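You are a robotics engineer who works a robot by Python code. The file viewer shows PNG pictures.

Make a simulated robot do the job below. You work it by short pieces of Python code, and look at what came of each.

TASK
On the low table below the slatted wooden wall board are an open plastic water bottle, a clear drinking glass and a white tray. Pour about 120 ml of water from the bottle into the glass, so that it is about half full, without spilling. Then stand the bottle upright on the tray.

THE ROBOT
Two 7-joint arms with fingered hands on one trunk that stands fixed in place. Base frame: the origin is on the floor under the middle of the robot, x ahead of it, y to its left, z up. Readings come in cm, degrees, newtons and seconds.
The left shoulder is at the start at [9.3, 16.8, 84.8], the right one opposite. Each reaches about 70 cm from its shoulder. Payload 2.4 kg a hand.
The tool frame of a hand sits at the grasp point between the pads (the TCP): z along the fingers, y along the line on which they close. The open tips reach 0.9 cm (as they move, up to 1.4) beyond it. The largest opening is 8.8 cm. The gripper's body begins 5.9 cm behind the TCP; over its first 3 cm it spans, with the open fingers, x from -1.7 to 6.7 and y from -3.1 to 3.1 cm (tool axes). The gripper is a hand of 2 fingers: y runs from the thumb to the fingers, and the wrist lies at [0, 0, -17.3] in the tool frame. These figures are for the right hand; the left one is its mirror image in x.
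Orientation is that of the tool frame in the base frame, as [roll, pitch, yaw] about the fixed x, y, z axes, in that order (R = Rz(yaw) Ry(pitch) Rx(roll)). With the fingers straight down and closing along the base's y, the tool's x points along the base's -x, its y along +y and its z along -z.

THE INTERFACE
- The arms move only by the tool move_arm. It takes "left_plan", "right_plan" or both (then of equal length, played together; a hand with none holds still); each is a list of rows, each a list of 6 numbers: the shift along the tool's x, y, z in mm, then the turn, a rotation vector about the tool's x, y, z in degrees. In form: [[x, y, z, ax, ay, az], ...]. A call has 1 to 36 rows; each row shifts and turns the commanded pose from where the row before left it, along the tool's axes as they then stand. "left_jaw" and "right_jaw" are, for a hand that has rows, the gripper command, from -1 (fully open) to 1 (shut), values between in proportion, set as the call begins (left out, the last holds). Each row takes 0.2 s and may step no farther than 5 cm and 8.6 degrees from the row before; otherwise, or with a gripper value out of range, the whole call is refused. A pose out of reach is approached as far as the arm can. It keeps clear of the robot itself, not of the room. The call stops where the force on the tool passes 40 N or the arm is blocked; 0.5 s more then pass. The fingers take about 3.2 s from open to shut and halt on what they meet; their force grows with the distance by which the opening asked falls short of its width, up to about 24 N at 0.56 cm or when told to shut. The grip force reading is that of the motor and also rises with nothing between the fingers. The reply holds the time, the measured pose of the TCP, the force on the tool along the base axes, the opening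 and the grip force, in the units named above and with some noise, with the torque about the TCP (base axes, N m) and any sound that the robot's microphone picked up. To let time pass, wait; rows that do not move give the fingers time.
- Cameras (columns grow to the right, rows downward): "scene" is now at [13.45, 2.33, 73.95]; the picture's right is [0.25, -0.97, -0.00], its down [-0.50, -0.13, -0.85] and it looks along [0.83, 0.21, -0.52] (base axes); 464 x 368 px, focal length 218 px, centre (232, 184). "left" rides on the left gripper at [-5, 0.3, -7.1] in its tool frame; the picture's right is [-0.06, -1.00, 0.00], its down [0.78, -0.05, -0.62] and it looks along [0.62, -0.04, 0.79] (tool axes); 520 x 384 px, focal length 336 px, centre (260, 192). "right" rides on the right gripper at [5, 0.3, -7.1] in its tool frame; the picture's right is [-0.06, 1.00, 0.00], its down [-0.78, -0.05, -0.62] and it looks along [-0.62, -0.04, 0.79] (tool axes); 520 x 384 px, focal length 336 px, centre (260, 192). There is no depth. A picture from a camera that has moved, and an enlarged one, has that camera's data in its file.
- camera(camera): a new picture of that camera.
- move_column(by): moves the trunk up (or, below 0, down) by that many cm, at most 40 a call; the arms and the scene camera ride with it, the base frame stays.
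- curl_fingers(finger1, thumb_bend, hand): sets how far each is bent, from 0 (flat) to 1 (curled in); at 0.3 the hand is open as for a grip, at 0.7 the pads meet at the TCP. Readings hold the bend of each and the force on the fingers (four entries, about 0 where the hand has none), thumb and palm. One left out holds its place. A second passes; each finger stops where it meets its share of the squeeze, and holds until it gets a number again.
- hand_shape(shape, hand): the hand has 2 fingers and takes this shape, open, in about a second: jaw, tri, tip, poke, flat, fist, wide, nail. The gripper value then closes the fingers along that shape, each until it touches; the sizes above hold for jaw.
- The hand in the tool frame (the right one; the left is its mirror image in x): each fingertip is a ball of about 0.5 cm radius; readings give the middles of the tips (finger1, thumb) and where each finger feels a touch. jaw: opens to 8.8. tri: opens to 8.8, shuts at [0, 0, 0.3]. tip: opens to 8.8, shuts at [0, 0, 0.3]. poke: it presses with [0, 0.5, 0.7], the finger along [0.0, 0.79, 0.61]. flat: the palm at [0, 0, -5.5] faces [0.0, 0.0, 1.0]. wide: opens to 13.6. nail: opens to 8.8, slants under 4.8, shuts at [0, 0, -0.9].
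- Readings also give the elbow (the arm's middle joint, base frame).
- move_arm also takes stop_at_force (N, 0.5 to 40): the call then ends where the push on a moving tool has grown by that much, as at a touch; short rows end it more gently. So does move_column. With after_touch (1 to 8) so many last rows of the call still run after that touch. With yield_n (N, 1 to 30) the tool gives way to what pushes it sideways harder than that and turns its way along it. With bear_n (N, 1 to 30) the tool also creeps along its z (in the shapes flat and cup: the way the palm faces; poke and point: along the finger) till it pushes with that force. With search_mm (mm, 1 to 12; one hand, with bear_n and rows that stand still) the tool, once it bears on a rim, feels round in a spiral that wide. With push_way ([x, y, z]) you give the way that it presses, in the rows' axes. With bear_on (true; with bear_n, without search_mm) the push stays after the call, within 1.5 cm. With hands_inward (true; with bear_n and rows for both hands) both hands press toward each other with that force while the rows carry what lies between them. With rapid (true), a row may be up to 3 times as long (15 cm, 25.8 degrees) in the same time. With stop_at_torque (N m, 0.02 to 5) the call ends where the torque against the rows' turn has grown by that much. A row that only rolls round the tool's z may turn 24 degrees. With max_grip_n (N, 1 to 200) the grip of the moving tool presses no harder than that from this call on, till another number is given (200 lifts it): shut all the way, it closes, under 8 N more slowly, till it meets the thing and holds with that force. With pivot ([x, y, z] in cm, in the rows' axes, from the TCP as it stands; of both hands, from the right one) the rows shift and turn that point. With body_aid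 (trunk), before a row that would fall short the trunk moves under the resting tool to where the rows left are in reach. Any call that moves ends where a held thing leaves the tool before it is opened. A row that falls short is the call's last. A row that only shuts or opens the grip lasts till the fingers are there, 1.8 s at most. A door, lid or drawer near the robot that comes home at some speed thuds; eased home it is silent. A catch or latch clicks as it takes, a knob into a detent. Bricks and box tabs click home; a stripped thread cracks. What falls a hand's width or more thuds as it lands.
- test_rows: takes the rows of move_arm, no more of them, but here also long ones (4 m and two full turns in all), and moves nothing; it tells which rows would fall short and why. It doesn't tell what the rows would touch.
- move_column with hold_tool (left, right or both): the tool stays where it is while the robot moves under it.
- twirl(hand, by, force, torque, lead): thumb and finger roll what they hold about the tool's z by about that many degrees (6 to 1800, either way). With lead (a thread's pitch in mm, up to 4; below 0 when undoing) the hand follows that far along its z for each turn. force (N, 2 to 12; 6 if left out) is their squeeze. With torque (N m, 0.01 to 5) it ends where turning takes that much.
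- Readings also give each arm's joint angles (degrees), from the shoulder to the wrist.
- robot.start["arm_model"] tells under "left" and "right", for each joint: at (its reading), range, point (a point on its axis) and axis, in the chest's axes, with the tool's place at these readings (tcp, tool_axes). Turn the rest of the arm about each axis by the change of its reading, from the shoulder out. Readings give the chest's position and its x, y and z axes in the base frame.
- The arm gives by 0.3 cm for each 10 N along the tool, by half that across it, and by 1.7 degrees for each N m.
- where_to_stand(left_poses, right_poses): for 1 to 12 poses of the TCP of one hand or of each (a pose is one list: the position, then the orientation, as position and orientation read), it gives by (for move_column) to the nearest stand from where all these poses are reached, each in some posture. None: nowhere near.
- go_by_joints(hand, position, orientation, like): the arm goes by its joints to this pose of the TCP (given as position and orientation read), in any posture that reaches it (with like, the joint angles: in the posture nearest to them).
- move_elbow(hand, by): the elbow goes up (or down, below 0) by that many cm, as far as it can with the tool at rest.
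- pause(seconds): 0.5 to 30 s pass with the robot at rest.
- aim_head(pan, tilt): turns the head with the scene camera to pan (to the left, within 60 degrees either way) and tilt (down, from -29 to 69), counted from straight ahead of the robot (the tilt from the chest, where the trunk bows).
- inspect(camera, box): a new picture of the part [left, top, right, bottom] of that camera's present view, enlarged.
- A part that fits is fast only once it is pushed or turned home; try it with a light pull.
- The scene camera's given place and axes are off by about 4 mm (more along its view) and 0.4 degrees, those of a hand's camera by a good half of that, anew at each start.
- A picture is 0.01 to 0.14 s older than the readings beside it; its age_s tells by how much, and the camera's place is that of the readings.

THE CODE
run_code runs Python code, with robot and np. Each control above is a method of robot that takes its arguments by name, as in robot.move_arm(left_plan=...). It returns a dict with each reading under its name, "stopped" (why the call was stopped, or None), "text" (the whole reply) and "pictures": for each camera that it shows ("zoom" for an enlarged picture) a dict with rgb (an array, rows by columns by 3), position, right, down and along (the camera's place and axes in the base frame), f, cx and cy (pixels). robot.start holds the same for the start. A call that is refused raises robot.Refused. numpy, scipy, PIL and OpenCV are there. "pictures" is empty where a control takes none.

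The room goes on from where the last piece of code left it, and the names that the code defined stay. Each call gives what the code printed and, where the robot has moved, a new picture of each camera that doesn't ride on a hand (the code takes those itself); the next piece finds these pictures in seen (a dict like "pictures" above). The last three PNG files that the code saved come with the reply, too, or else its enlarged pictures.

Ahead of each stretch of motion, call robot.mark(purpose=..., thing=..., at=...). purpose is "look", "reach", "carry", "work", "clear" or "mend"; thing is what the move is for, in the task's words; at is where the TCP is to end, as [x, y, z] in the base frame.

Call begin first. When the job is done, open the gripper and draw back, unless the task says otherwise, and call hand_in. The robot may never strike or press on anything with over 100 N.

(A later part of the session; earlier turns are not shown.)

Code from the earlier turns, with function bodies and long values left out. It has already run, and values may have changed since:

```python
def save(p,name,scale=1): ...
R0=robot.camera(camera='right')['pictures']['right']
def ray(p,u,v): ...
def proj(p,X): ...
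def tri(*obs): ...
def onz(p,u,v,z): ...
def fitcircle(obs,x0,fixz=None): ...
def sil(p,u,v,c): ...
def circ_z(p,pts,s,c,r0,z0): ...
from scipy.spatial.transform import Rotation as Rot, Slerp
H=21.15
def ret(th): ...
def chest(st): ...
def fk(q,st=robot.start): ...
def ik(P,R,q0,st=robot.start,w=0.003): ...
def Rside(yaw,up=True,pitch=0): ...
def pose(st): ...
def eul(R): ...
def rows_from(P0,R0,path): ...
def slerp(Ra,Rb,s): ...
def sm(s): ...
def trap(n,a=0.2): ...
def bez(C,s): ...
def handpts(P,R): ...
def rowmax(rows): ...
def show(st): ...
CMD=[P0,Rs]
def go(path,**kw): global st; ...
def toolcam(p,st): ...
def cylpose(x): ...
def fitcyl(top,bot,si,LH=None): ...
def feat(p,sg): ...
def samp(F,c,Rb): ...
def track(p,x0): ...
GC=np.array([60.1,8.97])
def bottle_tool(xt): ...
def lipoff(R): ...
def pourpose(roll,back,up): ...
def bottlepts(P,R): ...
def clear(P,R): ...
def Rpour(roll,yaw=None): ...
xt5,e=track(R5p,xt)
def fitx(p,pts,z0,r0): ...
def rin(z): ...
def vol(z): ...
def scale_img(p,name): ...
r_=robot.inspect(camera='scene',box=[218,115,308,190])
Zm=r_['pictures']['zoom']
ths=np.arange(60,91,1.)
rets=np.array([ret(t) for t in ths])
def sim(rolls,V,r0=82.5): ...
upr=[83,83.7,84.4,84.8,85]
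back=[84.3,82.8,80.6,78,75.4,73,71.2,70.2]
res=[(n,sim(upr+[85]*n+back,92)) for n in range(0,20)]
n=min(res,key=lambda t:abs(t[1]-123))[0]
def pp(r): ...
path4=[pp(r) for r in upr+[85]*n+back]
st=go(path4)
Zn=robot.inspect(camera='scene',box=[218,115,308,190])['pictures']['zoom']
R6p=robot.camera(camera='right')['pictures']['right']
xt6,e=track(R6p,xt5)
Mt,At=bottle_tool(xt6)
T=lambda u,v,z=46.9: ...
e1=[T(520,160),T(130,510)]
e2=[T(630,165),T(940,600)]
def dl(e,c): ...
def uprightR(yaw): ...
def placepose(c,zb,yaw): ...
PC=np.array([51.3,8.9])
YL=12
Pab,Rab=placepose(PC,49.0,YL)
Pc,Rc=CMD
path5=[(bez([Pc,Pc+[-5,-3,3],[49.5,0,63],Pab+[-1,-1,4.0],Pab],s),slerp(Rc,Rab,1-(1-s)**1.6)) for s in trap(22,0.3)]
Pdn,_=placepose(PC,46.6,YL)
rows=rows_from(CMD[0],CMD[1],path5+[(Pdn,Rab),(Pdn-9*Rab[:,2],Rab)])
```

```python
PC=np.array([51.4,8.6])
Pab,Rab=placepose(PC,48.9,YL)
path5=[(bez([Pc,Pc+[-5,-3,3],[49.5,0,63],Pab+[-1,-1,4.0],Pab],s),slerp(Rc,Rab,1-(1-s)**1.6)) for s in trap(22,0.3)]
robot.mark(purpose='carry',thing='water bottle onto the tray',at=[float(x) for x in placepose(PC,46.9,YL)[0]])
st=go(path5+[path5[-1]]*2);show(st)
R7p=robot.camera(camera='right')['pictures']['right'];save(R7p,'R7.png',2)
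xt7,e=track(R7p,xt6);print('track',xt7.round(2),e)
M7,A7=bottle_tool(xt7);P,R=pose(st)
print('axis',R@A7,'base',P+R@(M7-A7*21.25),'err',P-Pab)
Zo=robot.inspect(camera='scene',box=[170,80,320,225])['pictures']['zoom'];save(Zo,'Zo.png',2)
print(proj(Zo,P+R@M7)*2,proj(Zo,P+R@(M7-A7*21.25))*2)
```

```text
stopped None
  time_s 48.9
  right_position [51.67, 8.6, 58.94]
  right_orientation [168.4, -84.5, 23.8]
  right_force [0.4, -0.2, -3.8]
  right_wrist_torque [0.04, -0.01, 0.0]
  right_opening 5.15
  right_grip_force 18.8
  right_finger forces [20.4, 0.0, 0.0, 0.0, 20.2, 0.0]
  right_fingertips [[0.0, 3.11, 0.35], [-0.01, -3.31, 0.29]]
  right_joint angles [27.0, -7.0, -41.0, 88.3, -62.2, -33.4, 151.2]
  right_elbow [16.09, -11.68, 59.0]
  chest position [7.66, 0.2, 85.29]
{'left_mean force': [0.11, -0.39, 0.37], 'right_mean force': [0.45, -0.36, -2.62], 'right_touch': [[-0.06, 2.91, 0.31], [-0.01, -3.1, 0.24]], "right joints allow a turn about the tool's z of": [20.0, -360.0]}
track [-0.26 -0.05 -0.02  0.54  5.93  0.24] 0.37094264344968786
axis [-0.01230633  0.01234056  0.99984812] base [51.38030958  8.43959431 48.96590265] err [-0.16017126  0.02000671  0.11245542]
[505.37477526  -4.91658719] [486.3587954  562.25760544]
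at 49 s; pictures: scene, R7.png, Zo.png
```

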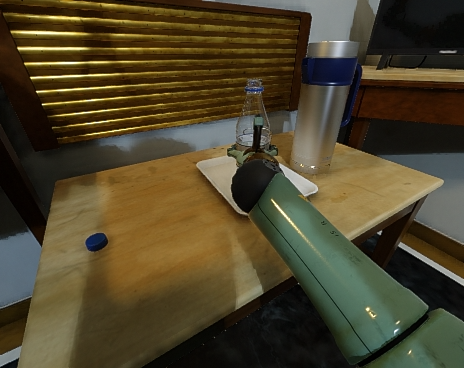

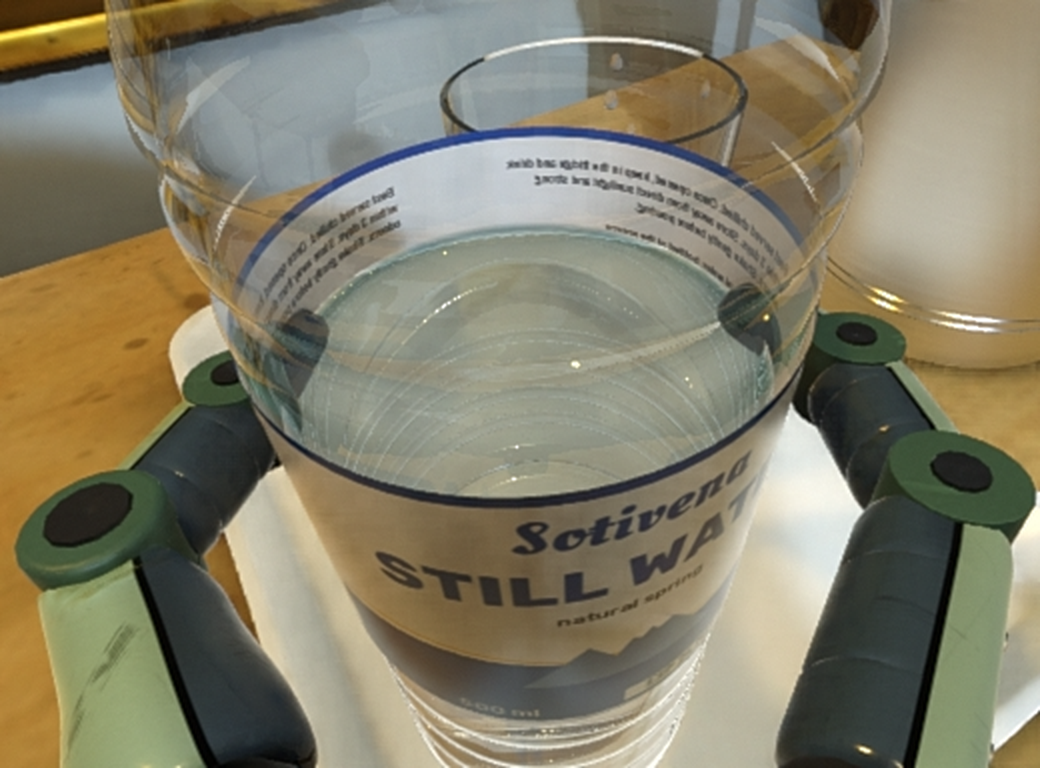

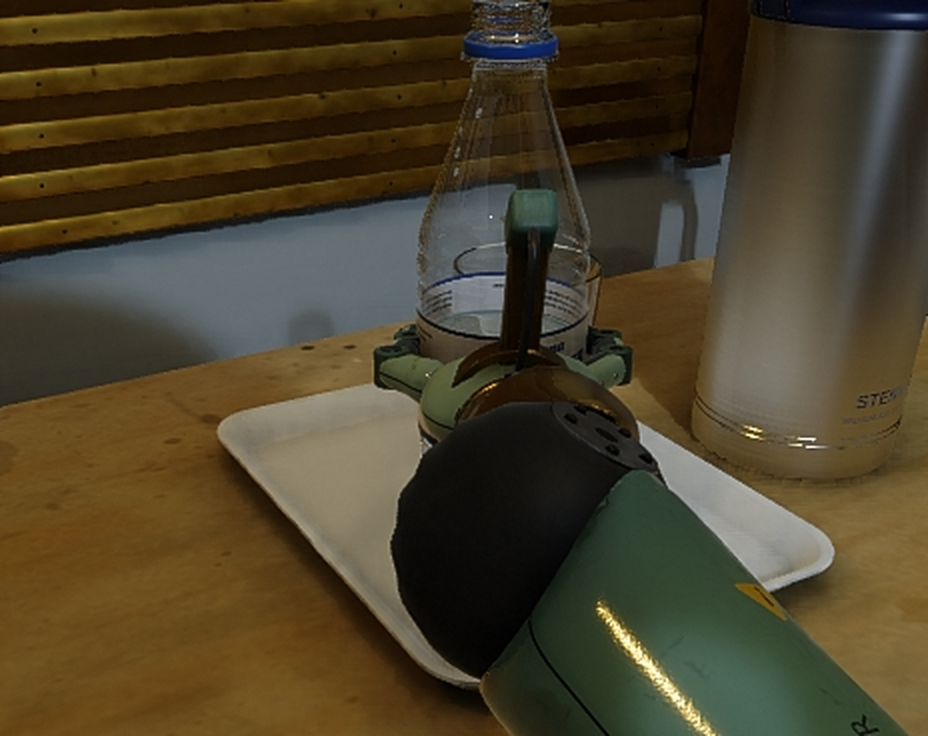

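```python
Mt,At=bottle_tool(xt7)
Pdn,Rdn=placepose(PC+[0.1,0],46.45,YL)
Pc,Rc=CMD
robot.mark(purpose='carry',thing='water bottle onto the tray',at=[float(x) for x in Pdn+[0,0,0.4]])
fr=[0.12,0.3,0.48,0.62,0.72,0.79,0.85,0.9,0.95,1.0]
st=go([(Pc+(Pdn-Pc)*np.array([min(1,s/0.6),min(1,s/0.6),s]),slerp(Rc,Rdn,min(1,s/0.6))) for s in fr],stop_at_force=3.5);show(st)
R8p=robot.camera(camera='right')['pictures']['right'];save(R8p,'R8.png',2)
xt8,e=track(R8p,xt7);print('track',xt8.round(2),e)
M8,A8=bottle_tool(xt8);P,R=pose(st)
print('axis',R@A8,'base',P+R@(M8-A8*21.25))
```

```text
stopped stopped in row 10 (right hand): the force on the tool changed by as much as was asked; the commanded pose now lies on the row's line, as far along as the tool got
  time_s 51.7
  right_position [51.79, 8.56, 56.69]
  right_orientation [173.5, -83.9, 18.6]
  right_force [0.5, 0.4, -0.5]
  right_wrist_torque [0.01, -0.02, -0.02]
  right_opening 5.15
  right_grip_force 19.3
  right_finger forces [20.3, 0.0, 0.1, 0.1, 20.2, 0.1]
  right_fingertips [[0.0, 3.11, 0.35], [-0.01, -3.31, 0.29]]
  right_joint angles [26.3, -7.8, -39.9, 83.5, -68.3, -30.6, 157.8]
  right_elbow [15.96, -11.46, 58.87]
  chest position [7.75, 0.06, 85.43]
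{'right_touch': [[-0.01, 2.89, 0.34], [-0.01, -3.1, 0.12]], "right joints allow a turn about the tool's z of": [10.0, -360.0], 'stopped in row 10 (right hand)': "the force on the tool changed by as much as was asked; the commanded pose now lies on the row's line, as far along as the tool got"}
track [-0.28 -0.05  0.    0.5   6.    0.09] 0.3498790906033159
axis [-0.0010224   0.01001292  0.99994935] base [51.40391018  8.4224433  46.70379038]
at 52 s; pictures: scene, R8.png
```

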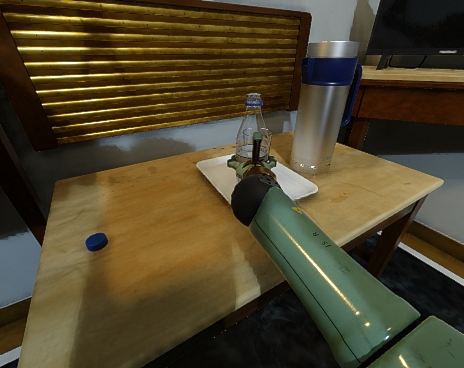

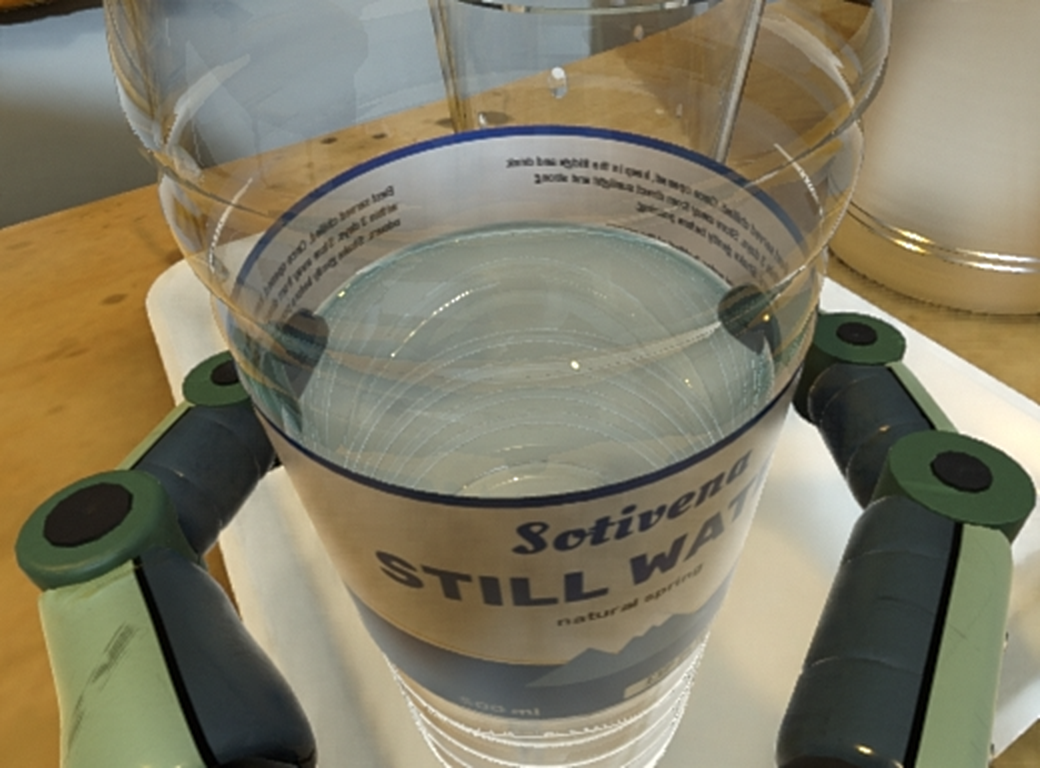

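```python
Pc,Rc=CMD
Pend=np.array([40,-7,66.]);Rend=Rside(20,True,6)
path6=[(bez([Pc,Pc-7*Rc[:,2],Pc-12*Rc[:,2]+[0,0,1],Pend],s),slerp(Rc,Rend,sm((s-0.3)/0.7))) for s in trap(14,0.3)]
print([round(np.linalg.norm((P+np.array([[0,4.9,0.3],[0,-5,0.3]])@R.T)[:,:2]-[51.4,8.45],axis=1).min()-3.67,1) for P,R in path6])
t=robot.test_rows(right_plan=rows_from(Pc,Rc,path6))['text'];print(t)
if t.startswith('every row'):
    robot.mark(purpose='clear',thing='water bottle',at=[float(x) for x in Pend])
    st=go([(Pc,Rc)],right_jaw=-1);print(st['right_opening'],st['stopped'])
    if st['right_opening']>8.2:
        st=go(path6);show(st)
R9p=robot.camera(camera='right')['pictures']['right'];save(R9p,'R9.png',2)
Zp=robot.inspect(camera='scene',box=[170,85,330,225])['pictures']['zoom'];save(Zp,'Zp.png',2)
```

```text
[np.float64(1.2), np.float64(1.2), np.float64(1.4), np.float64(2.2), np.float64(3.2), np.float64(4.2), np.float64(5.4), np.float64(6.5), np.float64(7.8), np.float64(9.2), np.float64(10.6), np.float64(11.9), np.float64(12.7), np.float64(13.0)]
every row is in reach
right fingertips at the last pose, as now bent (base frame): [[41.3, -9.8, 65.8], [39.1, -3.8, 65.8]]
8.68 None
stopped None
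  time_s 56.3
  right_position [40.01, -7.02, 65.77]
  right_orientation [-178.7, -84.0, 19.0]
  right_force [0.4, -0.4, 0.0]
  right_wrist_torque [-0.01, -0.02, -0.04]
  right_opening 8.64
  right_grip_force 0.0
  right_finger forces [0.0, 0.1, 0.0, 0.0, 0.0, 0.0]
  right_fingertips [[-0.04, 4.92, 0.24], [0.01, -5.01, 0.3]]
  right_joint angles [6.1, 34.8, -32.8, 140.8, -29.3, -38.6, 138.7]
  right_elbow [7.12, -31.15, 61.56]
  chest position [7.65, 0.13, 85.39]
{"right joints allow a turn about the tool's z of": [100.0, -360.0]}
at 56 s; pictures: scene, R9.png, Zp.png
```

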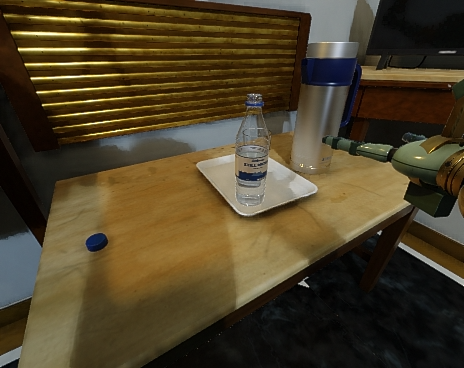

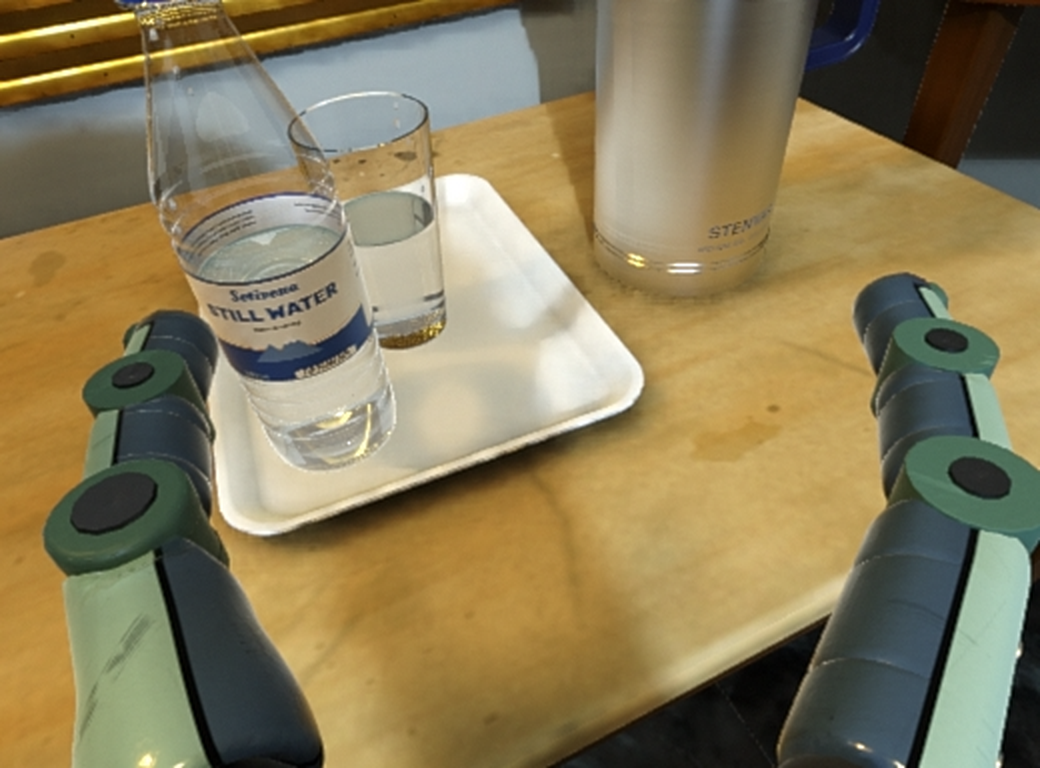

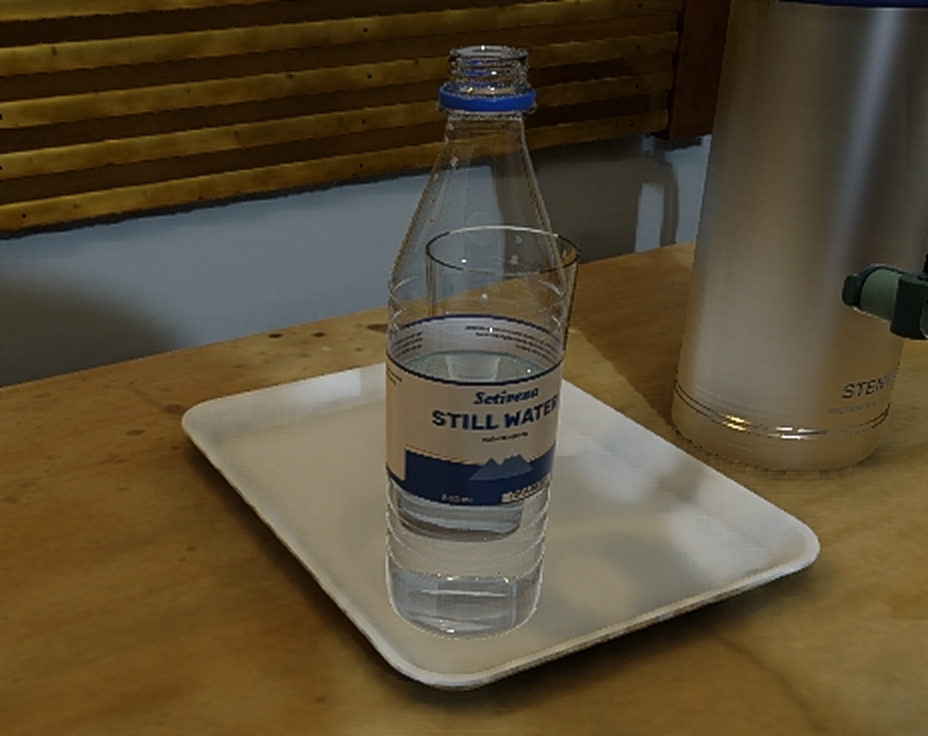

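Request:
hand_in()

```text
Handed in.
```

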